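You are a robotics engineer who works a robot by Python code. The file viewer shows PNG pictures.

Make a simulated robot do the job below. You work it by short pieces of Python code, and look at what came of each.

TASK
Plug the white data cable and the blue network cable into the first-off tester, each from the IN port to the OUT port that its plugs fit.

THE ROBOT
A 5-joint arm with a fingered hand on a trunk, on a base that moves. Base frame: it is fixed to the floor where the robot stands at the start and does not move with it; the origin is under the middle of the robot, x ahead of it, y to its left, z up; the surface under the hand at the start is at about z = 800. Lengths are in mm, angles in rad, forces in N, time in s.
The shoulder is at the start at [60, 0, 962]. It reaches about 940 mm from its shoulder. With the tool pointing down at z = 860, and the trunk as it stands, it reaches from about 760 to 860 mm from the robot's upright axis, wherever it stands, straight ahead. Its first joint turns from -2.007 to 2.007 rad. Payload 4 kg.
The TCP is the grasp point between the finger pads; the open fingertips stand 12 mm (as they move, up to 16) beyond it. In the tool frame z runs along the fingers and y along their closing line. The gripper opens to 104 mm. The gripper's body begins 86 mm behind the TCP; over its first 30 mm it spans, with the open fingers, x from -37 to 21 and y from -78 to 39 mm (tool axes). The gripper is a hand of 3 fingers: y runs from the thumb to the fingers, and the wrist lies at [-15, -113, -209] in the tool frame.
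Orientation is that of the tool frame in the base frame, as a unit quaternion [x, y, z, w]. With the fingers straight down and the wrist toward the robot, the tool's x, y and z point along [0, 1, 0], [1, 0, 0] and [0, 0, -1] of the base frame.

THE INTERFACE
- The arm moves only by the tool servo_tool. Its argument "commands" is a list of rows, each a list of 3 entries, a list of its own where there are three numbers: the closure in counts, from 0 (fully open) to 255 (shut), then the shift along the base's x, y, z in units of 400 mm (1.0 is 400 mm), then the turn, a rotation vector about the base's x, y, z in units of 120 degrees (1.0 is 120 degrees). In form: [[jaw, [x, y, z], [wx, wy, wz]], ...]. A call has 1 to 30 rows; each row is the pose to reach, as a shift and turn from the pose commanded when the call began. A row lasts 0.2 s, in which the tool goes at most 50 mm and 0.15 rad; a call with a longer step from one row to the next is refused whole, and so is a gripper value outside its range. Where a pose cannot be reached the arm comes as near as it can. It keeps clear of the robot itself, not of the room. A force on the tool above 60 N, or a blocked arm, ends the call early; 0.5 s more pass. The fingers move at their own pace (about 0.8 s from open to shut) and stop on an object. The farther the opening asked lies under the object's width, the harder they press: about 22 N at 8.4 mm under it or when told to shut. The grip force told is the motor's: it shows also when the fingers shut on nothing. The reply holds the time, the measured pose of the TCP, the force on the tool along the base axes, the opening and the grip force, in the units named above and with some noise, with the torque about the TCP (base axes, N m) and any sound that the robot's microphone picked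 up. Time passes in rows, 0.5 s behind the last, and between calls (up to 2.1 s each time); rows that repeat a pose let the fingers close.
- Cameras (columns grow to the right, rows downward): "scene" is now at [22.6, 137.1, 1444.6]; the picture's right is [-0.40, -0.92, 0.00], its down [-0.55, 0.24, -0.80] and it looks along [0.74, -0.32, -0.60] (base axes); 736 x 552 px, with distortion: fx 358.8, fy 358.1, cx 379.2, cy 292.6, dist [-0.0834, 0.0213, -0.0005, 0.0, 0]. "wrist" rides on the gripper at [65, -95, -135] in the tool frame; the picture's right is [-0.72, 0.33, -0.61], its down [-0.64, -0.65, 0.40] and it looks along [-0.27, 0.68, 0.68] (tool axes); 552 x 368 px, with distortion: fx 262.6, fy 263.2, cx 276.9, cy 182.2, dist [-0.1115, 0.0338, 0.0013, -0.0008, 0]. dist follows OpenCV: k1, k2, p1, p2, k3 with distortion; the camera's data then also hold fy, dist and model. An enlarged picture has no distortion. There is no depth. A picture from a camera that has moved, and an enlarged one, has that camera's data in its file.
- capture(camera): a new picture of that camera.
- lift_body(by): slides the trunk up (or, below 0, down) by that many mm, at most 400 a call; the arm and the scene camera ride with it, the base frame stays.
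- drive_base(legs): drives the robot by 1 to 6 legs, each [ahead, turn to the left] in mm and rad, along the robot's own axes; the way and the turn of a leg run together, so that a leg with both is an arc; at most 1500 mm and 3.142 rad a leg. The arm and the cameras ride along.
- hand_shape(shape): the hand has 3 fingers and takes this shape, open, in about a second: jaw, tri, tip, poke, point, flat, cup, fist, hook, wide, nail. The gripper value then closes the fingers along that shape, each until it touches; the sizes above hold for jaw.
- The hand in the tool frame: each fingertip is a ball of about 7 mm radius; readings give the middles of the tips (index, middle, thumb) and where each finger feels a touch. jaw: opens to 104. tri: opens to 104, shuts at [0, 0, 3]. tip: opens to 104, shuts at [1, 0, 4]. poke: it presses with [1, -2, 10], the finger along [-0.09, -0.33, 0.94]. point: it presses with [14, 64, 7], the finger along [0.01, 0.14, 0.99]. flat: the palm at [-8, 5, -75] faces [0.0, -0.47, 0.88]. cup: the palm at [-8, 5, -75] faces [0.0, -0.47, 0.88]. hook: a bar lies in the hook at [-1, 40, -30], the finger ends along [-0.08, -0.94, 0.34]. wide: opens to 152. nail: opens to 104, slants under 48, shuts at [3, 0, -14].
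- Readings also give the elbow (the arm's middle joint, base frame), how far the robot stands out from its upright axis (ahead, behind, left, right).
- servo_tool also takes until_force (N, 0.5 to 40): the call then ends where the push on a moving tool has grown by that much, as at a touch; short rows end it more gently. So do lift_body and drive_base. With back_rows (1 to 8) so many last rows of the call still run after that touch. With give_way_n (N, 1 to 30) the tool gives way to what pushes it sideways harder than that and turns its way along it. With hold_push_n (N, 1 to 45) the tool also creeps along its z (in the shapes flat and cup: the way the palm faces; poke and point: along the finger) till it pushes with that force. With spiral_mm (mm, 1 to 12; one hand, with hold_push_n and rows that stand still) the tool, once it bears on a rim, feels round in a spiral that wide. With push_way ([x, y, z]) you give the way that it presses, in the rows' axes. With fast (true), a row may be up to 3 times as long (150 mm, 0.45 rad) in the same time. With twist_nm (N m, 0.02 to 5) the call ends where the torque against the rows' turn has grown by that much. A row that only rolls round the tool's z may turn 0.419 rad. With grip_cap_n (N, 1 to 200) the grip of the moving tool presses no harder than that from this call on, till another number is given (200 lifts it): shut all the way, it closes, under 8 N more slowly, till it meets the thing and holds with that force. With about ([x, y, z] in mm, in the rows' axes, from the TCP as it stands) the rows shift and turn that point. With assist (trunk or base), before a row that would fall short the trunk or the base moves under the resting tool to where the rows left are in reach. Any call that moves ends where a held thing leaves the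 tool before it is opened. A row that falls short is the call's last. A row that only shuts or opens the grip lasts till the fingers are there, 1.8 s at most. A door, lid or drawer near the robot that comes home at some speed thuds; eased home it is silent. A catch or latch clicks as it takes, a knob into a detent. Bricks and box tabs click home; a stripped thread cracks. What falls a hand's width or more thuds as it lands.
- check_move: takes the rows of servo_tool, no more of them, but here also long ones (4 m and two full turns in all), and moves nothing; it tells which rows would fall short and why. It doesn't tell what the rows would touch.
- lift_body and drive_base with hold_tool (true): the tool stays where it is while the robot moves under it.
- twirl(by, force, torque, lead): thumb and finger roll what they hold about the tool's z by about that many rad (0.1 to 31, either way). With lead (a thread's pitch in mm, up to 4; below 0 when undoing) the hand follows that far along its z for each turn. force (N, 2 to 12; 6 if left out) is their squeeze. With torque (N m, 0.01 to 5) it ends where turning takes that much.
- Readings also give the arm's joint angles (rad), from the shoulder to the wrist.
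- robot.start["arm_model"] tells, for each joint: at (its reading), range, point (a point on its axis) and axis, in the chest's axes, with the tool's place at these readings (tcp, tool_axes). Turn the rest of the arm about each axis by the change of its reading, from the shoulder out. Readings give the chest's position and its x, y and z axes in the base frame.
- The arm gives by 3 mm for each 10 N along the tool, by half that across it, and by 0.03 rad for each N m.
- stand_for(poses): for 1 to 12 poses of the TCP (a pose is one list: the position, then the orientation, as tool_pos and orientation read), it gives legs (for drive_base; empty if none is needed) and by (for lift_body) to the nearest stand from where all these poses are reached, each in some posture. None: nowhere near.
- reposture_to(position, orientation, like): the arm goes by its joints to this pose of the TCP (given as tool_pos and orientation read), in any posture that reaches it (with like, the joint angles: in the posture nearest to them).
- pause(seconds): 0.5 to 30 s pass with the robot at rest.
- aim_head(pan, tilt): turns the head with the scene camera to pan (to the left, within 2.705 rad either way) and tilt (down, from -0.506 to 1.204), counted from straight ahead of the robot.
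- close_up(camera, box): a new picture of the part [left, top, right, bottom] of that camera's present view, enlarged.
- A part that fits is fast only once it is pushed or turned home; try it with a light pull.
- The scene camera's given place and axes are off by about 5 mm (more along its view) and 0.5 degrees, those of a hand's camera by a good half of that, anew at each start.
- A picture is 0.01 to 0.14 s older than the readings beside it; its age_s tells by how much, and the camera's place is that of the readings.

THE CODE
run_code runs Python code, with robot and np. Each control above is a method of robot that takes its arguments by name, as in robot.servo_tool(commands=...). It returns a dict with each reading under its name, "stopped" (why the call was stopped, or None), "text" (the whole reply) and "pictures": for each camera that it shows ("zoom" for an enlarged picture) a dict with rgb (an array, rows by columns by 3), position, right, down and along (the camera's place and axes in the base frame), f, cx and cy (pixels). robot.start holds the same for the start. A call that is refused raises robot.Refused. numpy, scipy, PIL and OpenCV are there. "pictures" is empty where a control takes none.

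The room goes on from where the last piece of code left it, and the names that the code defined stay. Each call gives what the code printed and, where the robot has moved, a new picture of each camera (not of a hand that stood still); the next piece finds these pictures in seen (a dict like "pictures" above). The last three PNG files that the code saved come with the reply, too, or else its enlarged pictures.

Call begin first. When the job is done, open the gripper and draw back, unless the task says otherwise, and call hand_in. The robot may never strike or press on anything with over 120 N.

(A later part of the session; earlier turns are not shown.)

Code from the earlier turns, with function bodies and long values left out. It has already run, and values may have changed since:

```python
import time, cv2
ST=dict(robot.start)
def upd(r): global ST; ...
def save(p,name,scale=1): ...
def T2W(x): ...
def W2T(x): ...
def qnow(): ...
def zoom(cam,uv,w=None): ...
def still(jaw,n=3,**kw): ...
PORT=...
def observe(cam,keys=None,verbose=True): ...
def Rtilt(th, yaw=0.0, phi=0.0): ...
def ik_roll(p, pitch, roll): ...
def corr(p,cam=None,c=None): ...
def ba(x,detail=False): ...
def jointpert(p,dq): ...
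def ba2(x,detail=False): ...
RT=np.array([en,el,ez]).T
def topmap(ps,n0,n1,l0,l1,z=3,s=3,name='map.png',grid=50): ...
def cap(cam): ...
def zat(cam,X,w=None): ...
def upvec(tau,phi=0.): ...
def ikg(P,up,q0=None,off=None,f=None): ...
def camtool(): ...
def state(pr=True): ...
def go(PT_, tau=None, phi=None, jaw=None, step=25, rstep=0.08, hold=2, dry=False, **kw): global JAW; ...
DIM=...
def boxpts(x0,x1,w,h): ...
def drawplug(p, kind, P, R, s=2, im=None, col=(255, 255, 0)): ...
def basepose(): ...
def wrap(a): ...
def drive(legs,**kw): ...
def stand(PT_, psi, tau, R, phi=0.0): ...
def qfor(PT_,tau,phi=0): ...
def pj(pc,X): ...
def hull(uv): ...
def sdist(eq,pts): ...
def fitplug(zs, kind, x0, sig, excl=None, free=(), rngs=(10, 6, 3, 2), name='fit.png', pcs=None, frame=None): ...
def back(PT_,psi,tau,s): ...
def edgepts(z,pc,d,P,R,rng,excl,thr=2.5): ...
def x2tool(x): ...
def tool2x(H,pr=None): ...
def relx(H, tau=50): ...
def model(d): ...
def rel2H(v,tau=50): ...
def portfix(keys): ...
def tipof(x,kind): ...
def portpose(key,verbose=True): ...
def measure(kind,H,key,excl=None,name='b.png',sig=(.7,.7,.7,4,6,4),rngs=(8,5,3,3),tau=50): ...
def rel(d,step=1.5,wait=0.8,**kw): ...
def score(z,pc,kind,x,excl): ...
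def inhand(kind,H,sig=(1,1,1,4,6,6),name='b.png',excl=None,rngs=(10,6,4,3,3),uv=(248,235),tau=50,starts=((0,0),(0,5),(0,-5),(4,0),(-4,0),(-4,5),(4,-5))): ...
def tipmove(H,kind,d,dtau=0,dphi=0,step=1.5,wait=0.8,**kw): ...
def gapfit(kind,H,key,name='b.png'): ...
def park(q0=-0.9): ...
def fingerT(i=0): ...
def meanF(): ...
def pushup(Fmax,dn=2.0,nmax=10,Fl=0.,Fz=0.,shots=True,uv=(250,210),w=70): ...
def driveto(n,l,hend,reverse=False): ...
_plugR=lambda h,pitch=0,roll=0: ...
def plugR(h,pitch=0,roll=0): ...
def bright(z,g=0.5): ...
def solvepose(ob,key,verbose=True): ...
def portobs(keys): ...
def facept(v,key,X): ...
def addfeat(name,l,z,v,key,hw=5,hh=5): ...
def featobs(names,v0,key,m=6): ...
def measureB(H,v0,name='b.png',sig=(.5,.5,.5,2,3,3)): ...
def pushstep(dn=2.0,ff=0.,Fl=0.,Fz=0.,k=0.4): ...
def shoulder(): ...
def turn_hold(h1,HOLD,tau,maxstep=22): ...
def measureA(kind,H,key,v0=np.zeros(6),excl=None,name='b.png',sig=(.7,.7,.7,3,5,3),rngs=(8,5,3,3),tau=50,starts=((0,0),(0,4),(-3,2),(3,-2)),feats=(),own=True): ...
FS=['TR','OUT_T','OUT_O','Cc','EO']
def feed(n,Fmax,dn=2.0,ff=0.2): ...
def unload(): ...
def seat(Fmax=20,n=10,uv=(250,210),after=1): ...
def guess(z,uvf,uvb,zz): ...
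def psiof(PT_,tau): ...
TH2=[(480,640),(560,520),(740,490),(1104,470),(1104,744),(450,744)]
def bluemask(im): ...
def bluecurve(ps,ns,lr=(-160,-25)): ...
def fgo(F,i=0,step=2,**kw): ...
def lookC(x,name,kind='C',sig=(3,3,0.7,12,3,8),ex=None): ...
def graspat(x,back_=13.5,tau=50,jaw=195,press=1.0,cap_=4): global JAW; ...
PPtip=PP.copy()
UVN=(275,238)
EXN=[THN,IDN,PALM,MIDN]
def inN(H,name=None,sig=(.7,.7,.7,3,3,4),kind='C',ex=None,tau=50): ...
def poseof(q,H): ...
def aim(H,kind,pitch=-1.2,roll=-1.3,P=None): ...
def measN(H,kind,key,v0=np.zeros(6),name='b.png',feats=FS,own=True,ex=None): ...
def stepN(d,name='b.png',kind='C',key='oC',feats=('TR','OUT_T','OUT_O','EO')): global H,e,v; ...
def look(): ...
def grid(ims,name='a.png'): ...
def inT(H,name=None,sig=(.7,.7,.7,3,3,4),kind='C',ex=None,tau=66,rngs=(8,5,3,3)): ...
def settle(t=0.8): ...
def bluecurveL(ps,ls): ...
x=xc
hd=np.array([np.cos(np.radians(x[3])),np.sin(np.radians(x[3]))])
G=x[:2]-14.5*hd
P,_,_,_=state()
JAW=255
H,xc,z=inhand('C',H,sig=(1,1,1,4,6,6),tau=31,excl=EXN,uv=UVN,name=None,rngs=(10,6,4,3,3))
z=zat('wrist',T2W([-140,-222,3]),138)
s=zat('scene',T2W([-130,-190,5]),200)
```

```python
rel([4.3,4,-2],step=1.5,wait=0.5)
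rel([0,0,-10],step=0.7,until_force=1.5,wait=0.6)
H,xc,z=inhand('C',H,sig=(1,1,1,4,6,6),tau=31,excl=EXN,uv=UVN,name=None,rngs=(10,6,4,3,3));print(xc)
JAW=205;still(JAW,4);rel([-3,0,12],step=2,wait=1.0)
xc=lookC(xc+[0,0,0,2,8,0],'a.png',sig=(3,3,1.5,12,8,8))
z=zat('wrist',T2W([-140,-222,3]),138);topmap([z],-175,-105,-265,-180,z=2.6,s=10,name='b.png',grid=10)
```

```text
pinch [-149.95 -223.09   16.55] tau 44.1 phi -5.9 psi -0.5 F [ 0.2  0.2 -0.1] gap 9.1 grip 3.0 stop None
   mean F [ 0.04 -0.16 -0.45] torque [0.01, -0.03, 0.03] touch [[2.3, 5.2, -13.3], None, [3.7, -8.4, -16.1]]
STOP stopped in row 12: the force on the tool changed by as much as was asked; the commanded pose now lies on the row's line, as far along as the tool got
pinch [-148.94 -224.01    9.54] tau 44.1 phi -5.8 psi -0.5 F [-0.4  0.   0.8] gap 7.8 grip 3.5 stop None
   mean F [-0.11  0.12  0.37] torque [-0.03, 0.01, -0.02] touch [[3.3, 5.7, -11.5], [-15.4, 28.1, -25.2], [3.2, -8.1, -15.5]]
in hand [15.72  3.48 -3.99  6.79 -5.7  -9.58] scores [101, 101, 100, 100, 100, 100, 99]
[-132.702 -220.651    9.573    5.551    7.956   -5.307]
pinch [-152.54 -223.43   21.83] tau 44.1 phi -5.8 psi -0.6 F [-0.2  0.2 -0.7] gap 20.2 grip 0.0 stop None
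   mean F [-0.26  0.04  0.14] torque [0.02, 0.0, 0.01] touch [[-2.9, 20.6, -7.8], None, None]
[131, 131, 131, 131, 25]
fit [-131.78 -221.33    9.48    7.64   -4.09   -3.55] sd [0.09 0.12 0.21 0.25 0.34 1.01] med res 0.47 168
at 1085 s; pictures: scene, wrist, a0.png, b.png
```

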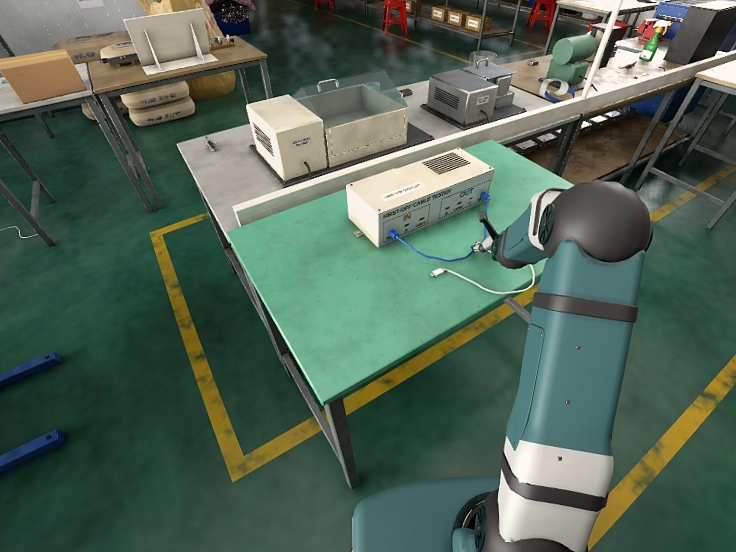

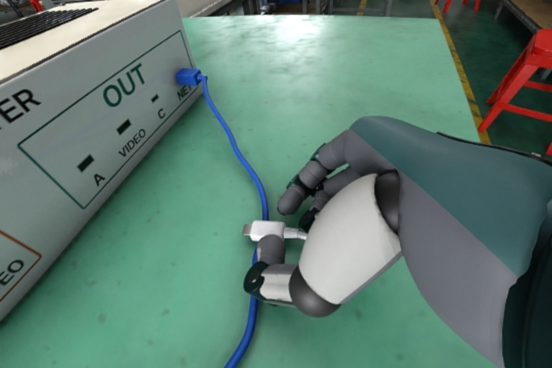

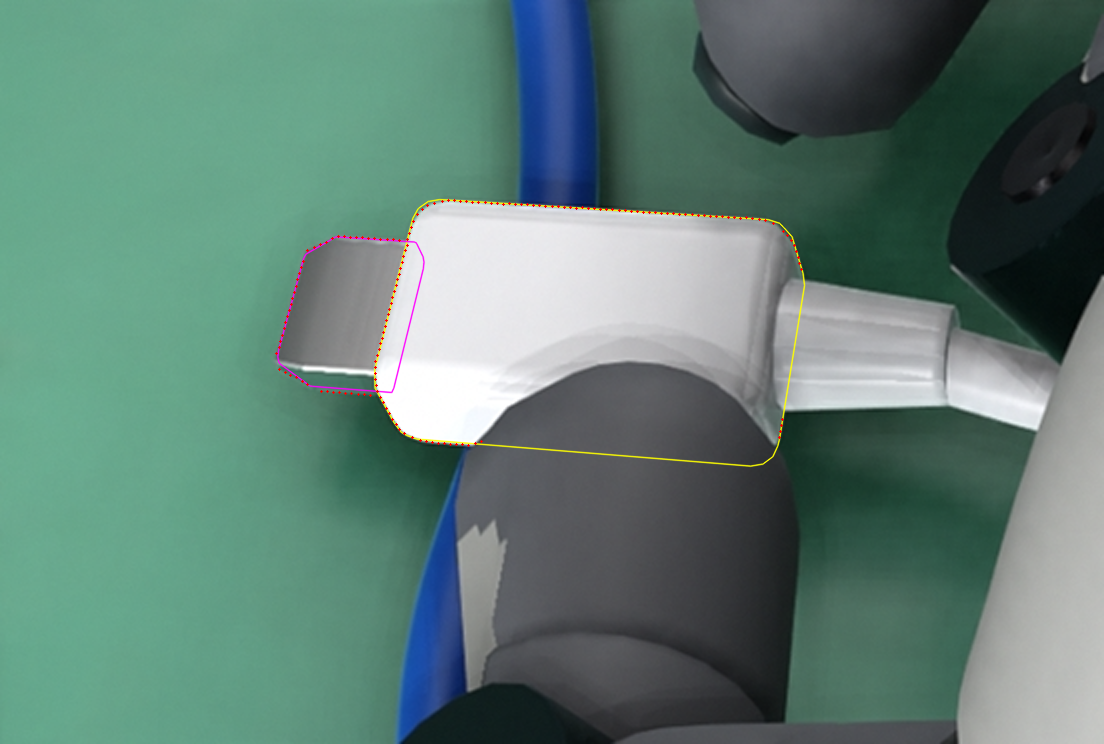

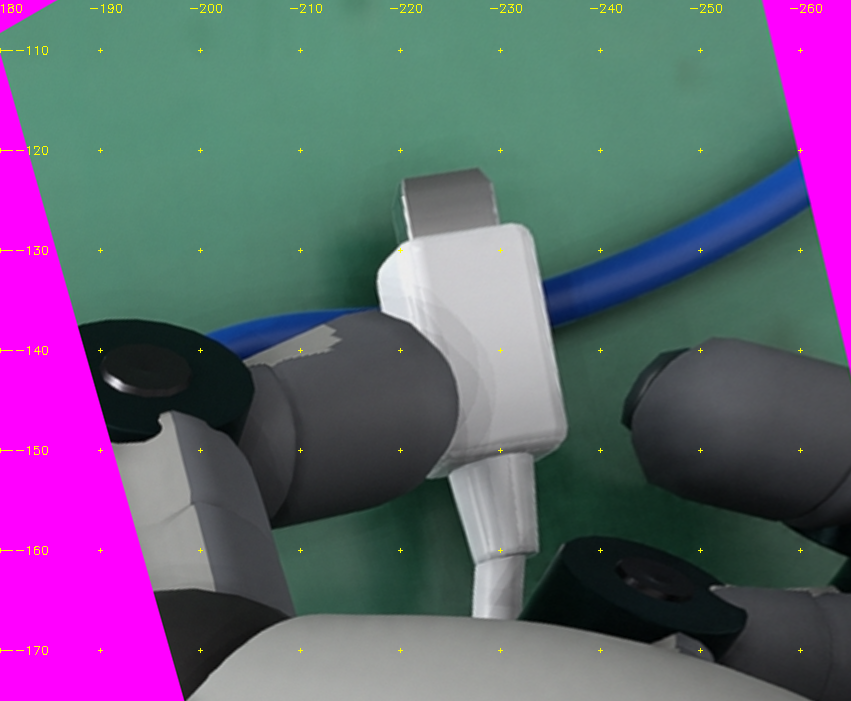

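```python
go([-158,-223,55],50,0,step=5);settle(0.5)
upd(robot.hand_shape(shape='tip'));PP=PPtip.copy();JAW=200;still(JAW,5)
R_=plugR(*xc[3:6]);G=xc[:3]-15.3*R_[:,0];print(G)
go(G+[-2,0,14],50,2,step=4);settle(0.5);go(G+[0,-0.7,3],50,2,step=1.5);settle(0.6);state();print(meanF())
z=zoom('wrist',(248,235),92);x2=fitplug([z],'C',xc,np.array([3,3,2,5,3,5]),name='a.png',rngs=(20,14,8,5,3,2),excl=[[TH2]]);print(relx(x2tool(x2),50))
```

```text
[-146.906 -223.36    10.575]
pinch [-147.39 -223.14   15.48] tau 50.1 phi 1.9 psi -0.0 F [-0.7  1.   0. ] gap 22.6 grip 0.0 stop None
[0.237 0.01  0.08 ]
fit [-131.13 -220.71   10.25    7.66   -4.46   -3.15] sd [0.17 0.2  0.29 0.31 0.31 0.7 ] med res 0.44 142
[16.253  2.61  -5.179  7.83  -4.297 -1.279]
at 1096 s; pictures: scene, wrist, a0.png
```

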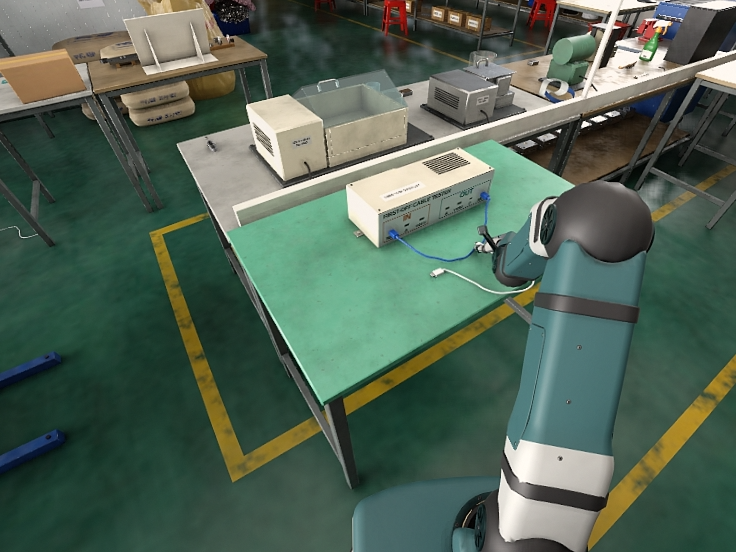

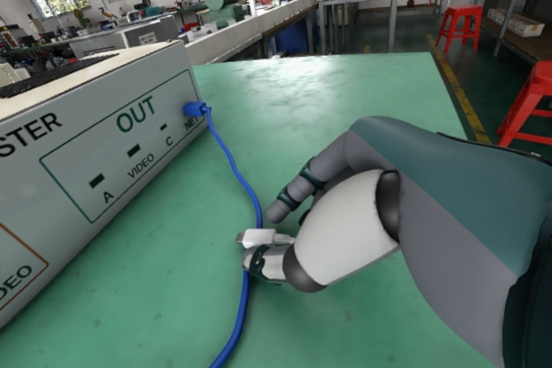

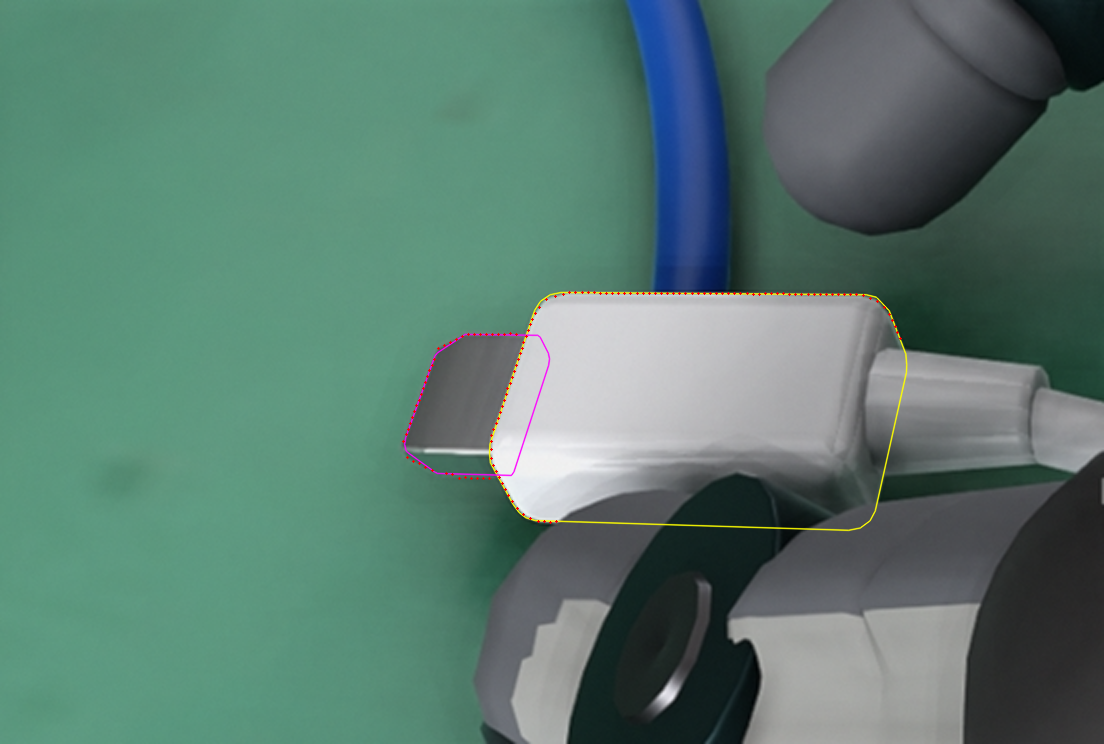

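```python
rel([1.0,0,-4.0],step=0.7,until_force=1.5,wait=0.6)
z=zoom('wrist',(248,235),92);x2=fitplug([z],'C',x2,np.array([3,3,2,5,3,5]),name=None,rngs=(20,14,8,5,3,2),excl=[[TH2]]);v_=relx(x2tool(x2),50);print(v_)
dz=v_[2]-v_[0]*np.tan(np.radians(v_[4]))
if dz<-0.9 and meanF()[2]<0.8: rel([0,0,dz+0.2],step=0.6,until_force=1.5,wait=0.6)
JAW=255;still(255,8,grip_cap_n=3);settle(0.5);state();print(ST['fingertips'],ST['touch'],meanF())
rel([0,0,6],step=1.5)
H=rel2H([15.3,0.8,-1.3,3,-4,-1],50)
H,xc,z=inT(H,'a.png',sig=(2,2,2,6,4,8),rngs=(16,10,6,4,3,3),tau=50)
still(255,5,grip_cap_n=9);settle(3);state();print(ST['fingertips'],ST['touch'])
H,xc,z=inT(H,'b.png',tau=50)
```

```text
STOP stopped in row 7: the force on the tool changed by as much as was asked; the commanded pose now lies on the row's line, as far along as the tool got
pinch [-146.38 -225.56   12.01] tau 50.2 phi 1.9 psi -0.1 F [1.1 0.3 0.5] gap 23.2 grip 0.1 stop None
   mean F [-0.13 -0.17  1.69] torque [0.03, -0.05, 0.01] touch [[-2.9, 20.6, -7.8], None, None]
fit [-131.18 -222.75    9.68    7.34   -4.5    -4.12] sd [0.14 0.17 0.24 0.28 0.28 0.6 ] med res 0.46 158
[15.196  2.894 -2.291  7.55  -4.466 -2.241]
pinch [-146.54 -225.66   11.52] tau 50.2 phi 1.9 psi -0.1 F [-0.5  1.  -0.2] gap 8.3 grip 2.5 stop None
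[[0.8, 11.5, 4.6], [-8.3, -2.9, -52.7], [-0.5, -11.9, 2.9]] [[-0.6, 7.2, 3.7], None, [1.0, -5.9, 2.6]] [0.046 0.043 0.42 ]
pinch [-145.48 -223.11   16.95] tau 50.1 phi 1.8 psi -0.1 F [-0.4  0.7  0.2] gap 8.1 grip 2.7 stop None
   mean F [-0.05 -0.16  0.1 ] torque [0.0, 0.02, 0.01] touch [[0.2, 6.5, 3.7], None, [0.4, -5.7, 3.1]]
fit [-130.71 -222.57   15.94    4.73   -0.59   -6.39] sd [0.17 0.21 0.28 0.4  0.36 0.92] med res 0.43 105
in hand [14.78  0.58 -1.05  4.81 -0.59 -4.5 ] scores [88, 88, 88, 88, 88]
pinch [-145.48 -223.11   16.95] tau 50.1 phi 1.8 psi -0.1 F [-0.8 -0.2 -0.2] gap 8.2 grip 4.4 stop None
[[0.8, 11.5, 4.6], [-8.4, -3.4, -54.3], [0.2, -10.3, 3.3]] [[0.2, 6.7, 4.1], None, [1.4, -5.3, 2.4]]
fit [-130.98 -222.64   16.19    4.96   -0.85   -6.51] sd [0.09 0.11 0.15 0.36 0.34 0.76] med res 0.45 104
in hand [14.49  0.53 -0.78  5.19 -0.78 -4.59] scores [85, 85, 84, 84, 84]
at 1108 s; pictures: scene, wrist, a0.png, b0.png
```

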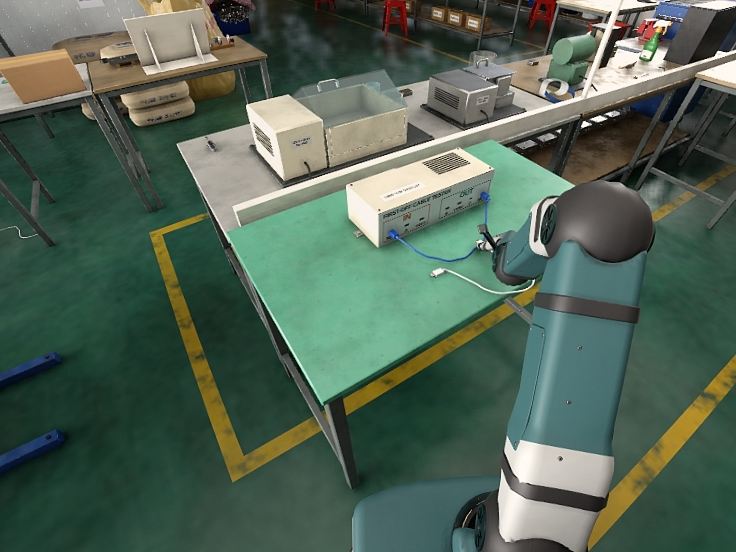

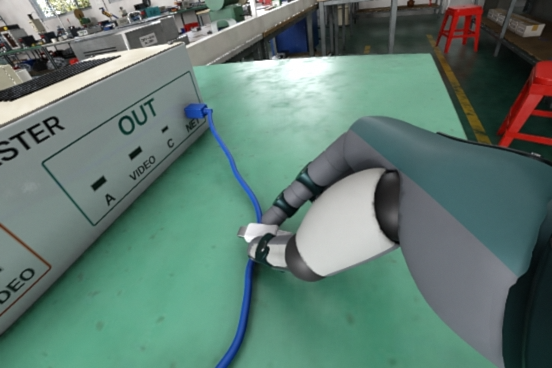

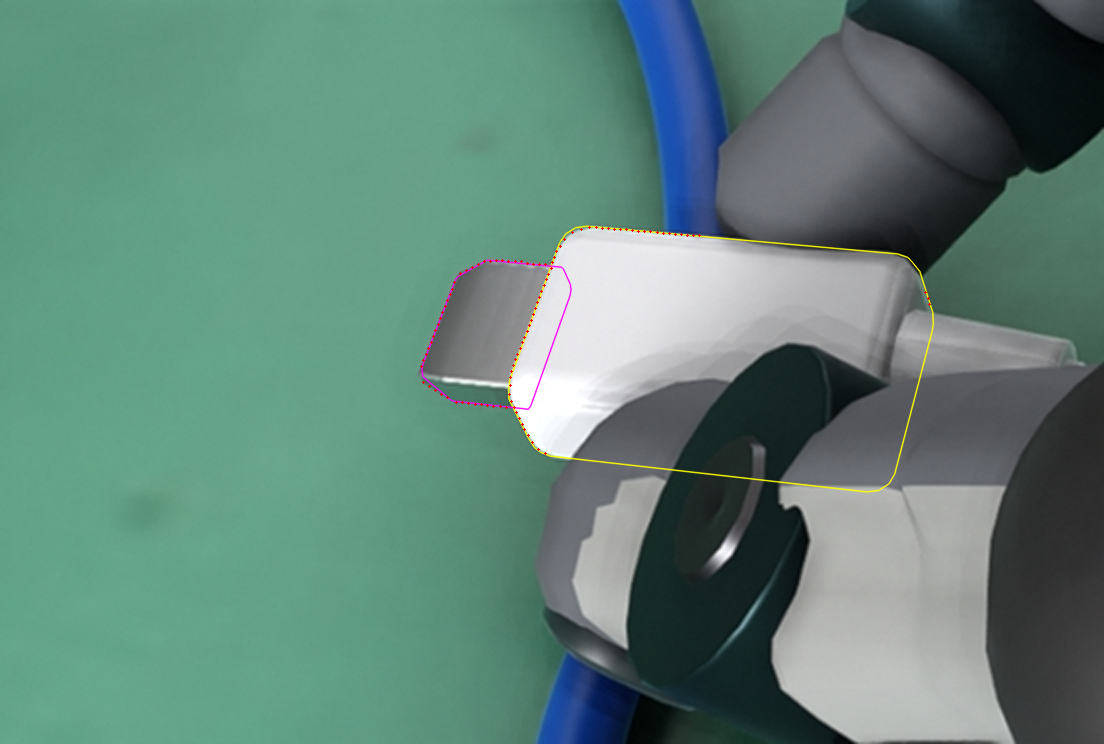

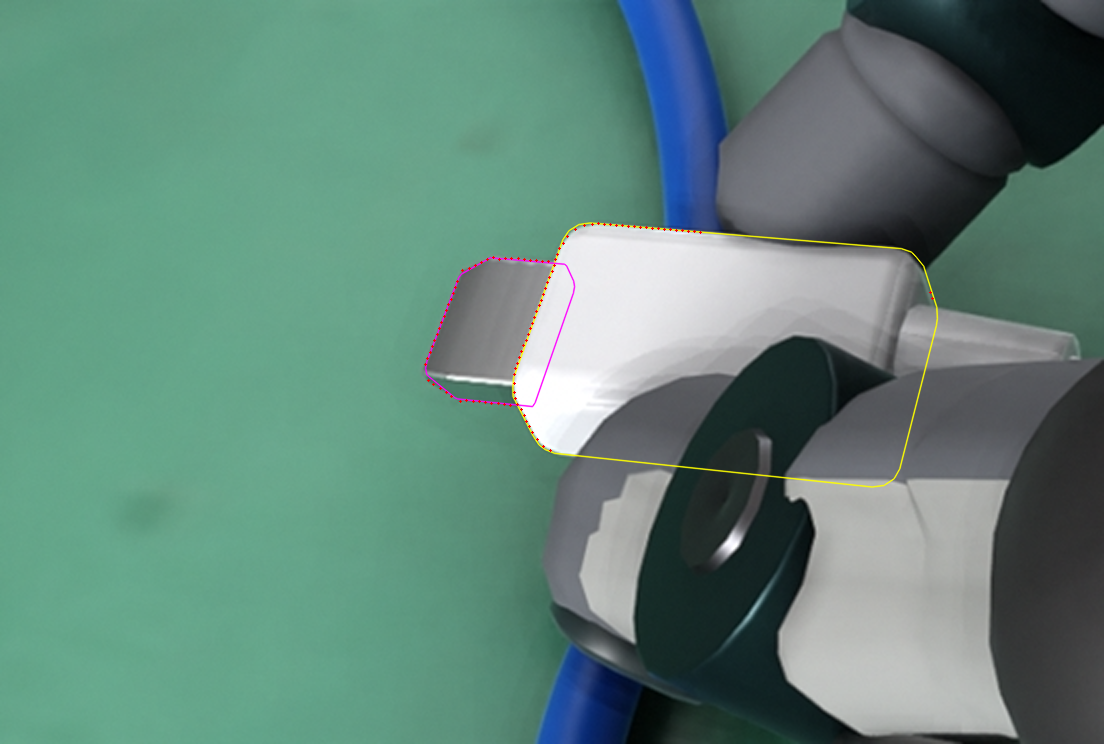

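```python
still(255,5,grip_cap_n=200);settle(1);state()
H,xc,z=inT(H,None,tau=50)
go([-135,-232,45],50,0,step=4);go([-80,-280,58],50,-2,step=5);r=go([-40,-315,50],50,-3,step=5);settle(0.6);state()
H,xc,z=inT(H,None,tau=50)
v_,x,off,e_=aim(H,'C',P=[-33,-315,43]);print(v_,x,off)
go(np.array([-12,-315,42])-off,v_[0],v_[1],step=2);settle();state();print(meanF(),ST['touch'])
def measT(H,kind,key,v0=np.zeros(6),name='b.png',feats=FS,own=True,ex=None):
    ob=portobs([k for k in PORT if (own or k!=key) and k not in('iN','oN')])+(featobs(feats,v0,key) if feats else []);v=solvepose(ob,key)
    H,x,z=inT(H,name,kind=kind,ex=ex,tau=50)
    e=tipof(x,kind)-np.r_[0,PORT[key][:2]]-v[:3];print(len(ob),'refs; TIP rel port',e.round(2),'angles',x[3:6].round(1));return H,v,e
H,v,e=measT(H,'C','oC')
```

```text
pinch [-145.48 -223.11   16.95] tau 50.1 phi 1.8 psi -0.1 F [ 0.3 -0.1  1.2] gap 5.6 grip 10.3 stop None
in hand [14.94  0.45 -1.11  3.22 -1.24 -2.99] scores [86, 85, 85, 85, 85]
pinch [ -39.4  -314.28   51.7 ] tau 50.2 phi -2.8 psi -1.3 F [-0.2 -0.4  0.5] gap 5.6 grip 10.0 stop None
in hand [15.08  0.2  -1.52  5.92  2.34 -2.98] scores [64, 63, 62, 62, 61]
[46.305 -1.305] [ -18.066 -314.355   40.512    7.444   -1.2     -1.3  ] [21.378  1.487 -2.624]
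pinch [ -32.08 -317.61   43.34] tau 46.3 phi -1.4 psi 1.2 F [-0.1 -0.2  0.1] gap 5.6 grip 9.7 stop None
[-0.04   0.279 -0.25 ] [[0.1, 7.0, 4.2], None, [0.4, -6.3, 2.8]]
TR 1.0; OUT_T 0.99; OUT_O 0.95; Cc 0.9; EO 0.87; 
tester offset [2.73 0.21 1.18] mrad [-0.6  2.5  0.2] sd [0.08 0.07 0.1 ] res px [-0.   0.  -0.   0.1  0.2 -0.  -0.6 -0.1  0.3 -0. ]
fit [ -17.28 -316.9    41.19    6.97   -0.95   -0.22] sd [0.08 0.1  0.16 0.36 0.46 0.9 ] med res 0.79 105
in hand [14.94  0.33 -1.23  5.81  2.64 -1.92] scores [64, 63, 62, 62, 61]
5 refs; TIP rel port [-13.54  -1.34  -0.41] angles [ 7.  -0.9 -0.2]
at 1121 s; pictures: scene, wrist, b0.png
```

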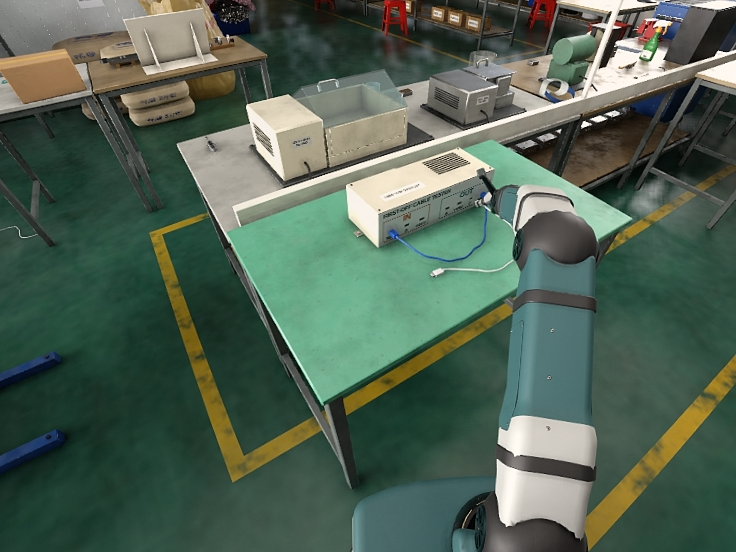

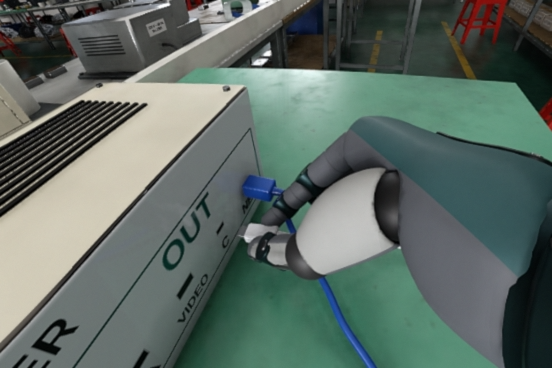

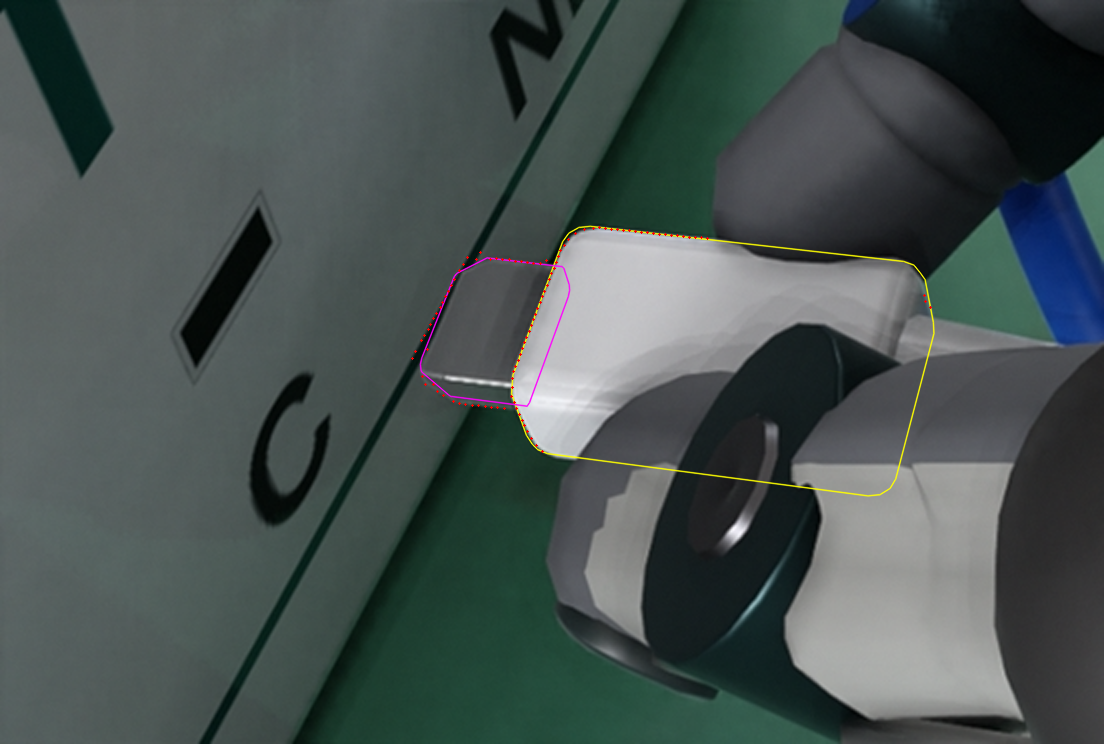

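```python
P,_,_,_=state(False);go(P+[-14,0,0],49,-1.5,step=2);settle();state()
H=rel2H([14.94,0.45,-1.11,3.2,-1.2,-3.0],50)
H,xc,z=inT(H,'b.png',tau=50,sig=(1,1,1,4,4,4));print(xc);zref=z
s=zat('scene',T2W(xc[:3]),122);save(s,'a.png',1.5)
```

```text
pinch [ -47.32 -316.61   42.89] tau 48.9 phi -1.6 psi -0.7 F [ 0.6 -0.5  0.1] gap 4.4 grip 10.3 stop None
fit [ -32.25 -317.02   41.53    3.31   -0.25    1.96] sd [0.11 0.14 0.2  0.34 0.36 0.72] med res 0.42 104
in hand [15.11 -0.26 -1.07  3.95  0.67  0.15] scores [79, 79, 79, 78, 78]
[ -32.245 -317.025   41.522    3.262   -0.313    1.776]
at 1124 s; pictures: scene, wrist, b0.png, a.png
```

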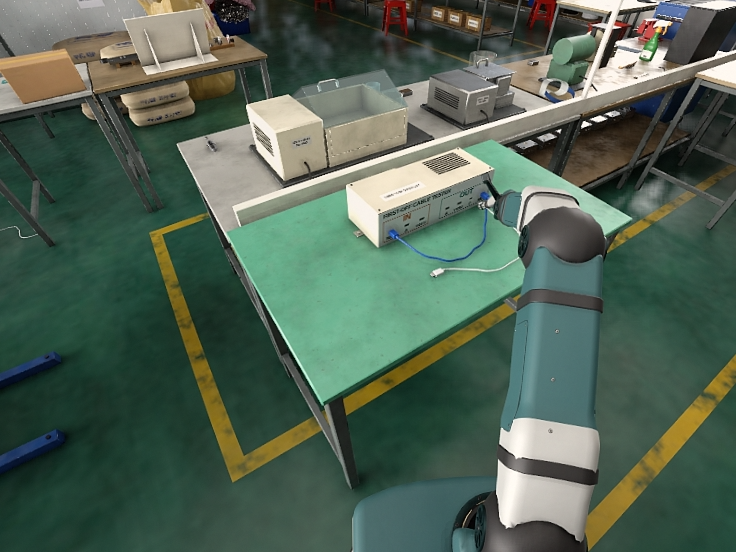

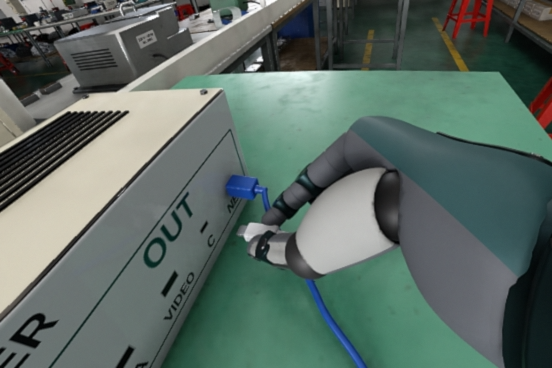

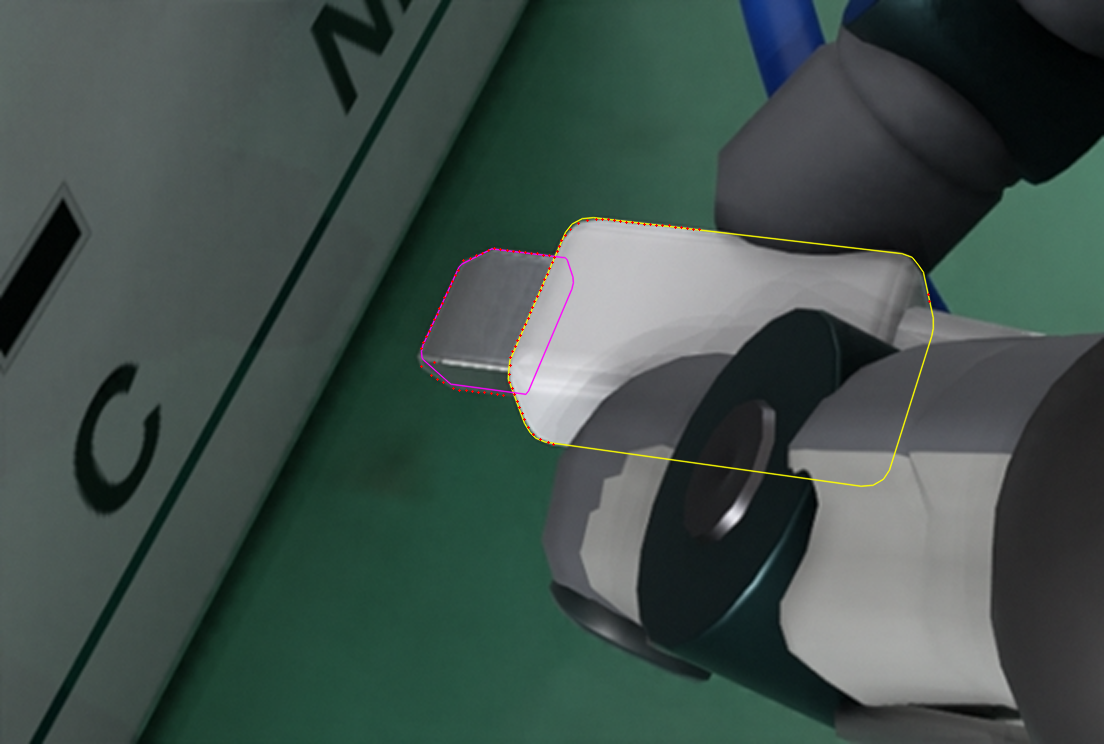

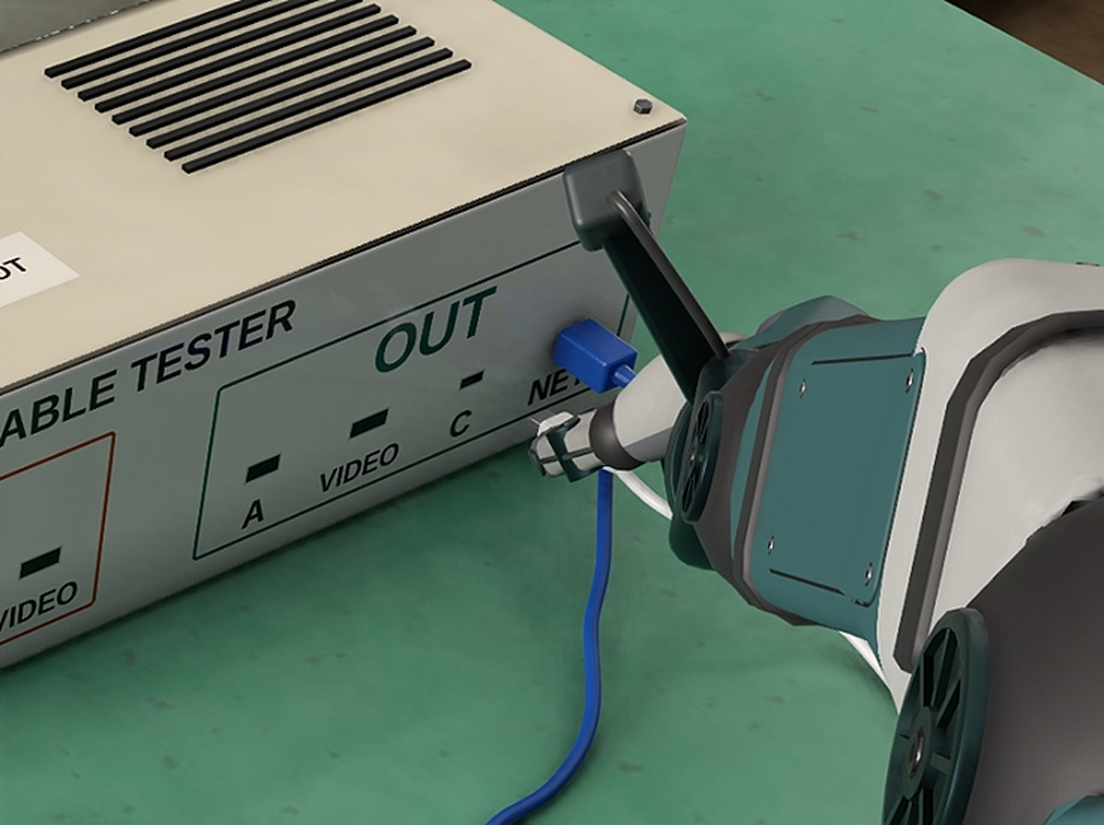

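```python
still(255,3,grip_cap_n=7);rel([0,3,12],step=2,wait=0.5)
H,xc,z=inT(H,None,tau=50);print(ST['fingertips'],ST['touch'])
HOLD=state(False)[0];turn_hold(10,HOLD,49)
go([-47,-314,50],49,0,step=3);settle();state();print(shoulder(),qnow())
H,xc,z=inT(H,'b.png',tau=50);print(xc,ST['fingertips'],ST['touch'])
v_,x,off,e_=aim(H,'C',P=[-22,-315,42]);print(v_,x,off)
```

```text
pinch [ -47.54 -315.22   57.15] tau 48.9 phi -1.7 psi -0.6 F [ 0.2 -0.2  0.1] gap 6.1 grip 3.6 stop None
   mean F [ 0.08  0.39 -0.07] torque [-0.02, 0.02, -0.02] touch [[1.4, 7.2, 3.7], None, [1.2, -5.1, 3.2]]
in hand [15.37  0.32 -1.15  4.9   2.25 -2.15] scores [82, 82, 82, 82, 82]
[[1.5, 12.5, 4.2], [-8.3, -3.3, -54.1], [-0.4, -11.8, 3.4]] [[1.4, 7.2, 3.7], None, [1.2, -5.1, 3.2]]
base (array([-698.866,  253.111]), np.float64(-18.133279412334538)) [181.9, 134.0, -0.751] [183.3, 134.1, 962.2] None
base (array([-698.866,  253.111]), np.float64(-6.1780065991736)) [183.9, 132.5, -0.538] [183.3, 134.1, 962.2] None
base (array([-698.866,  253.111]), np.float64(9.980910815186263)) [184.6, 133.6, -0.252] [183.3, 134.1, 962.2] None
pinch [ -47.51 -314.26   50.31] tau 49.0 phi 0.1 psi -2.1 F [ 0.3 -0.5 -0.1] gap 5.8 grip 3.3 stop None
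[-639.68   263.533] [0.997 0.965 0.    1.138 0.    0.017 1.089]
fit [ -32.23 -314.36   49.44    2.64    2.67   -3.66] sd [0.08 0.11 0.14 0.35 0.4  0.83] med res 0.47 108
in hand [15.29  0.45 -0.6   4.75  3.74 -3.48] scores [80, 80, 79, 78, 78]
[ -32.231 -314.356   49.449    2.685    2.768   -3.463] [[1.5, 12.5, 4.2], [-8.3, -3.3, -54.1], [-0.2, -11.9, 2.9]] [[1.0, 7.3, 4.1], None, [0.5, -6.1, 3.8]]
[44.897 -1.76 ] [  -6.83  -314.448   40.055    4.936   -1.2     -1.3  ] [21.645  1.111 -2.081]
at 1140 s; pictures: scene, wrist, b0.png
```

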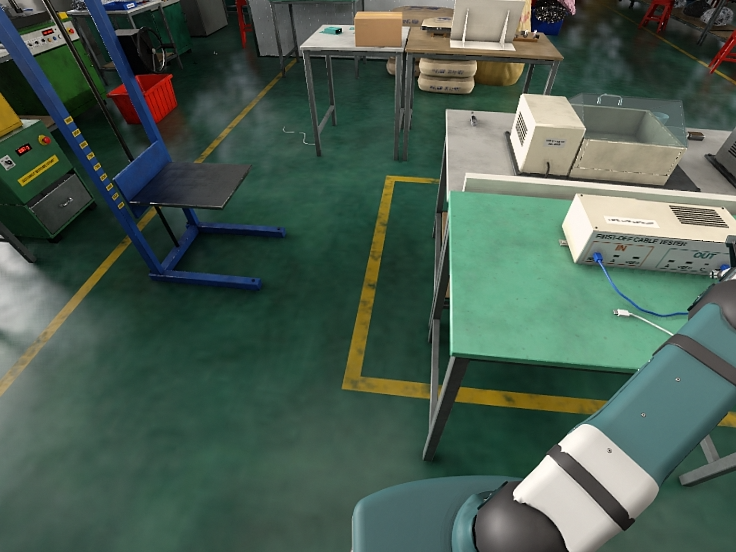

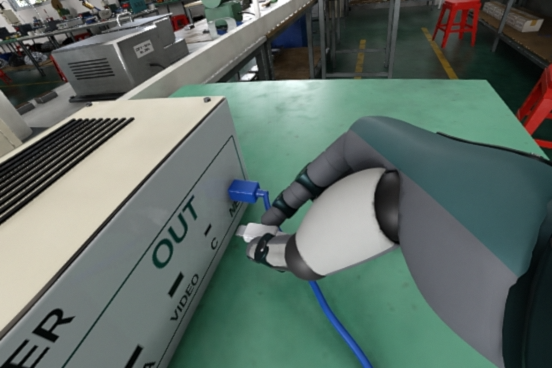

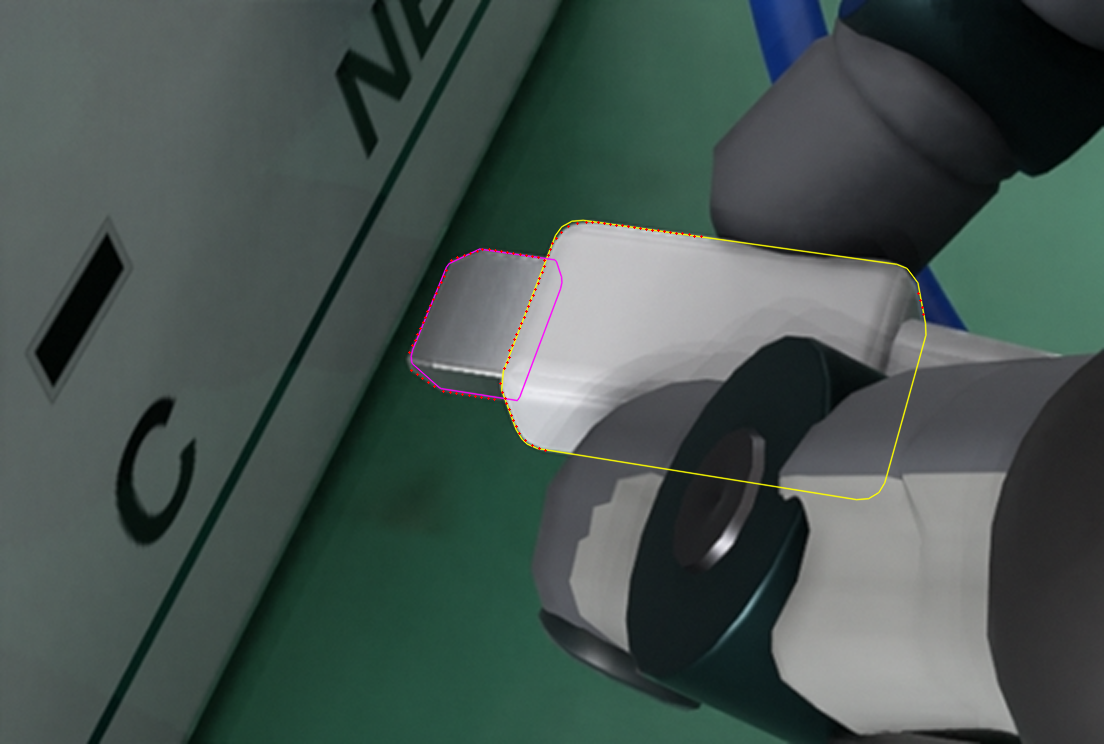

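```python
still(255,3,grip_cap_n=14)
upd(robot.aim_head(pan=-0.6,tilt=0.85))
HOLD=state(False)[0]
for i in range(2):
    r=drive([[26,0]],hold_tool=True);go(HOLD,49,0,step=5,hold=1)
    if r['stopped']: break
turn_hold(22,HOLD,49)
go([-48,-314,48],46,-1.5,step=3);settle();state();print(shoulder(),basepose(),ST['stands out'])
H,xc,z=inT(H,'b.png',tau=50);print(xc,ST['fingertips'],ST['touch'])
v_,x,off,e_=aim(H,'C',P=[-22,-315,42]);print(v_,x,off)
```

```text
base (array([-685.154,  255.13 ]), np.float64(9.968370508556358)) [197.4, 131.4, -0.261] [196.6, 130.2, 962.4] None
base (array([-672.65 ,  257.143]), np.float64(9.968370508556358)) [210.0, 124.7, -0.252] [208.8, 126.8, 962.3] None
base (array([-672.922,  257.018]), np.float64(21.910318279940206)) [204.7, 128.5, -0.048] [208.5, 126.8, 962.3] None
pinch [ -48.95 -313.64   45.76] tau 46.0 phi -1.4 psi -3.3 F [ 0.6 -0.7  0.5] gap 6.4 grip 6.5 stop None
[-617.198  279.517] (array([-672.873,  257.15 ]), np.float64(21.887427975829304)) [384.0, 286.0, 326.0, 791.0]
fit [ -34.12 -313.66   44.1     1.75   -0.27    0.16] sd [0.07 0.1  0.15 0.32 0.37 0.81] med res 0.43 109
in hand [14.9   0.79 -0.64  5.12  3.64 -1.56] scores [80, 80, 80, 80, 79]
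[ -34.108 -313.666   44.095    1.794   -0.231    0.201] [[1.4, 10.8, 4.0], [-9.0, -1.9, -58.3], [-0.3, -11.8, 3.0]] [[-0.8, 6.2, 4.3], None, [0.2, -6.0, 2.6]]
[45.154  0.169] [  -7.199 -314.448   40.098    4.217   -1.2     -1.3  ] [21.282  1.03  -2.038]
at 1150 s; pictures: scene, wrist, b0.png
```

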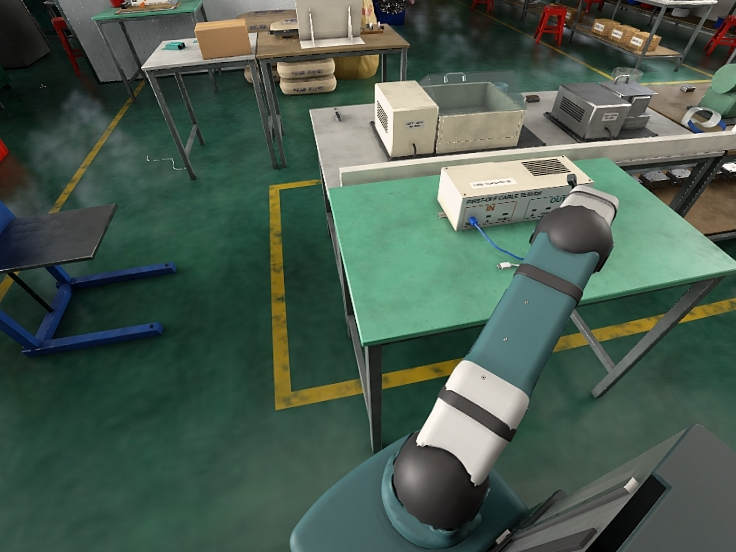

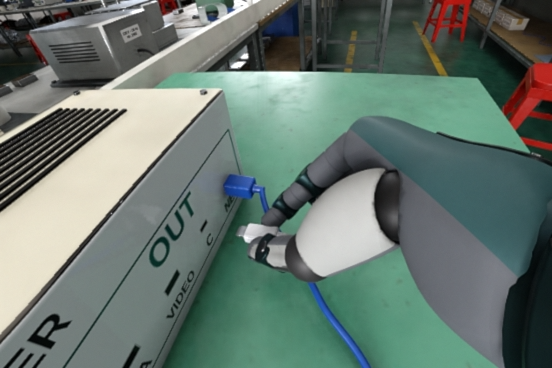

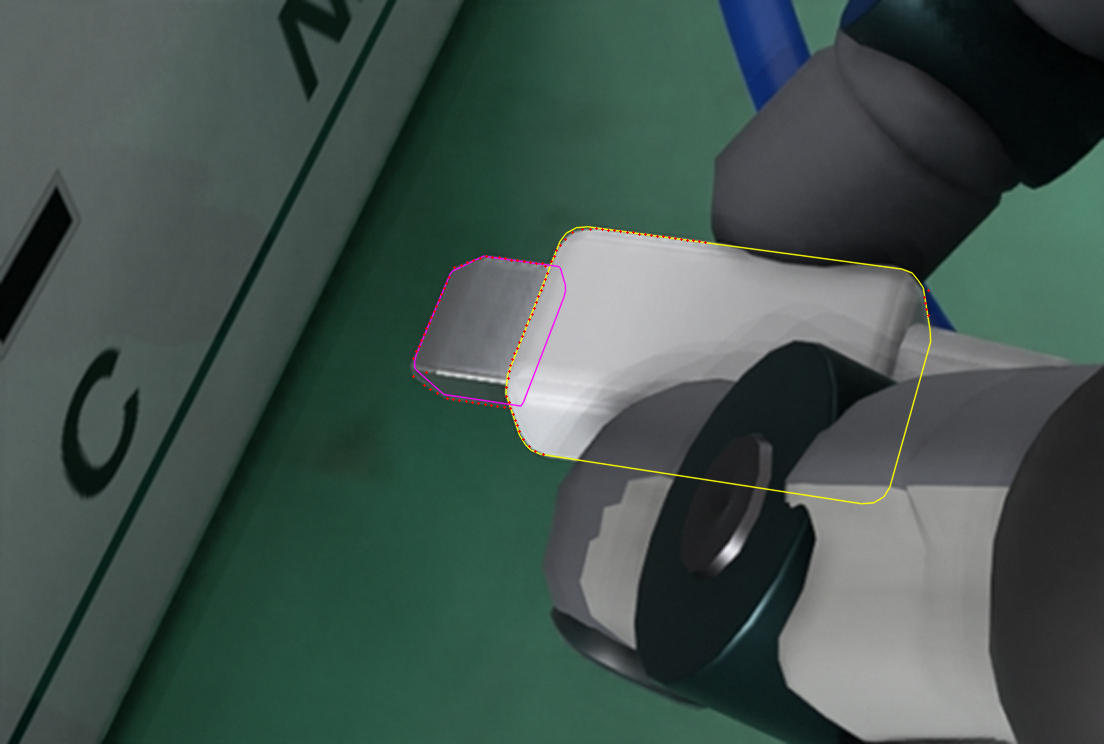

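```python
HOLD=state(False)[0]
for i in range(2):
    r=drive([[26,0]],hold_tool=True);go(HOLD,46,-1.4,step=5,hold=1)
    if r['stopped']: break
settle();state();H,xc,z=inT(H,None,tau=50);print(xc);zref=z
v_,x,off,e_=aim(H,'C',P=[-22,-315,42],pitch=-0.8,roll=-0.6);print(v_,x,off)
go(np.array([-7,-315,41.3])-off,v_[0],v_[1],step=2);settle();state()
def measH(H,kind,key,v0,own=True,feats=FS,name='b.png'):
    # port pose by vision, plug pose from the last in-hand fit; draws the model for checking
    ob=portobs([k for k in PORT if (own or k!=key) and k not in('iN','oN')])+(featobs(feats,v0,key) if feats else []);v=solvepose(ob,key)
    z=zoom('wrist',(248,235),92);x=tool2x(H);pc=corr(z);im=cv2.resize(bright(z,0.7)['rgb'],None,fx=2,fy=2,interpolation=cv2.INTER_CUBIC)
    P=T2W(x[:3]);R=RT@plugR(*x[3:6])
    for X,c in zip(model(DIM[kind])[:2],((255,255,0),(255,0,255))):
        cv2.polylines(im,[(((hull(pj(pc,P+X@R.T))[0]+.5)*2-.5)*16).astype('i4')],True,c,1,cv2.LINE_AA,4)
    if name: save(im,name)
    e=tipof(x,kind)-np.r_[0,PORT[key][:2]]-v[:3];print(len(ob),'refs; TIP rel port',e.round(2),'angles',x[3:6].round(1));return v,e
v,e=measH(H,'C','oC',v)
```

```text
base (array([-662.581,  261.338]), np.float64(21.881705540857173)) [221.0, 126.2, -0.048] [219.7, 126.4, 962.2] None
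base (array([-652.1  ,  265.832]), np.float64(21.881705540857173)) [235.5, 127.0, -0.048] [231.1, 126.1, 961.6] None
pinch [ -49.62 -314.71   46.36] tau 46.0 phi -1.3 psi -5.0 F [-0.2 -0.6  0.3] gap 6.4 grip 6.8 stop None
in hand [15.1   0.56 -1.04  5.36  3.83 -3.88] scores [78, 78, 77, 77, 75]
[ -34.633 -315.401   44.273    0.374   -0.036   -2.221]
[45.08  -2.835] [  -7.034 -315.308   39.695    1.616   -0.8     -0.6  ] [21.463 -0.124 -2.395]
pinch [ -28.02 -315.09   44.72] tau 45.3 phi -2.9 psi -4.4 F [-0.6  0.3  0.3] gap 4.5 grip 6.2 stop None
TR 0.99; OUT_T 1.0; OUT_O 0.99; Cc 0.99; EO 0.99; 
tester offset [1.86 0.26 3.1 ] mrad [-1.4  0.7  1.3] sd [0.07 0.08 0.11] res px [-0.5 -1.2 -0.8 -1.3  0.1 -0.2  0.1  0.5  0.2  0.1  0.1  0.7  0.6  0.7]
7 refs; TIP rel port [-8.41 -0.7  -0.98] angles [ 1.  -0.6 -0.5]
at 1157 s; pictures: scene, wrist, b.png
```

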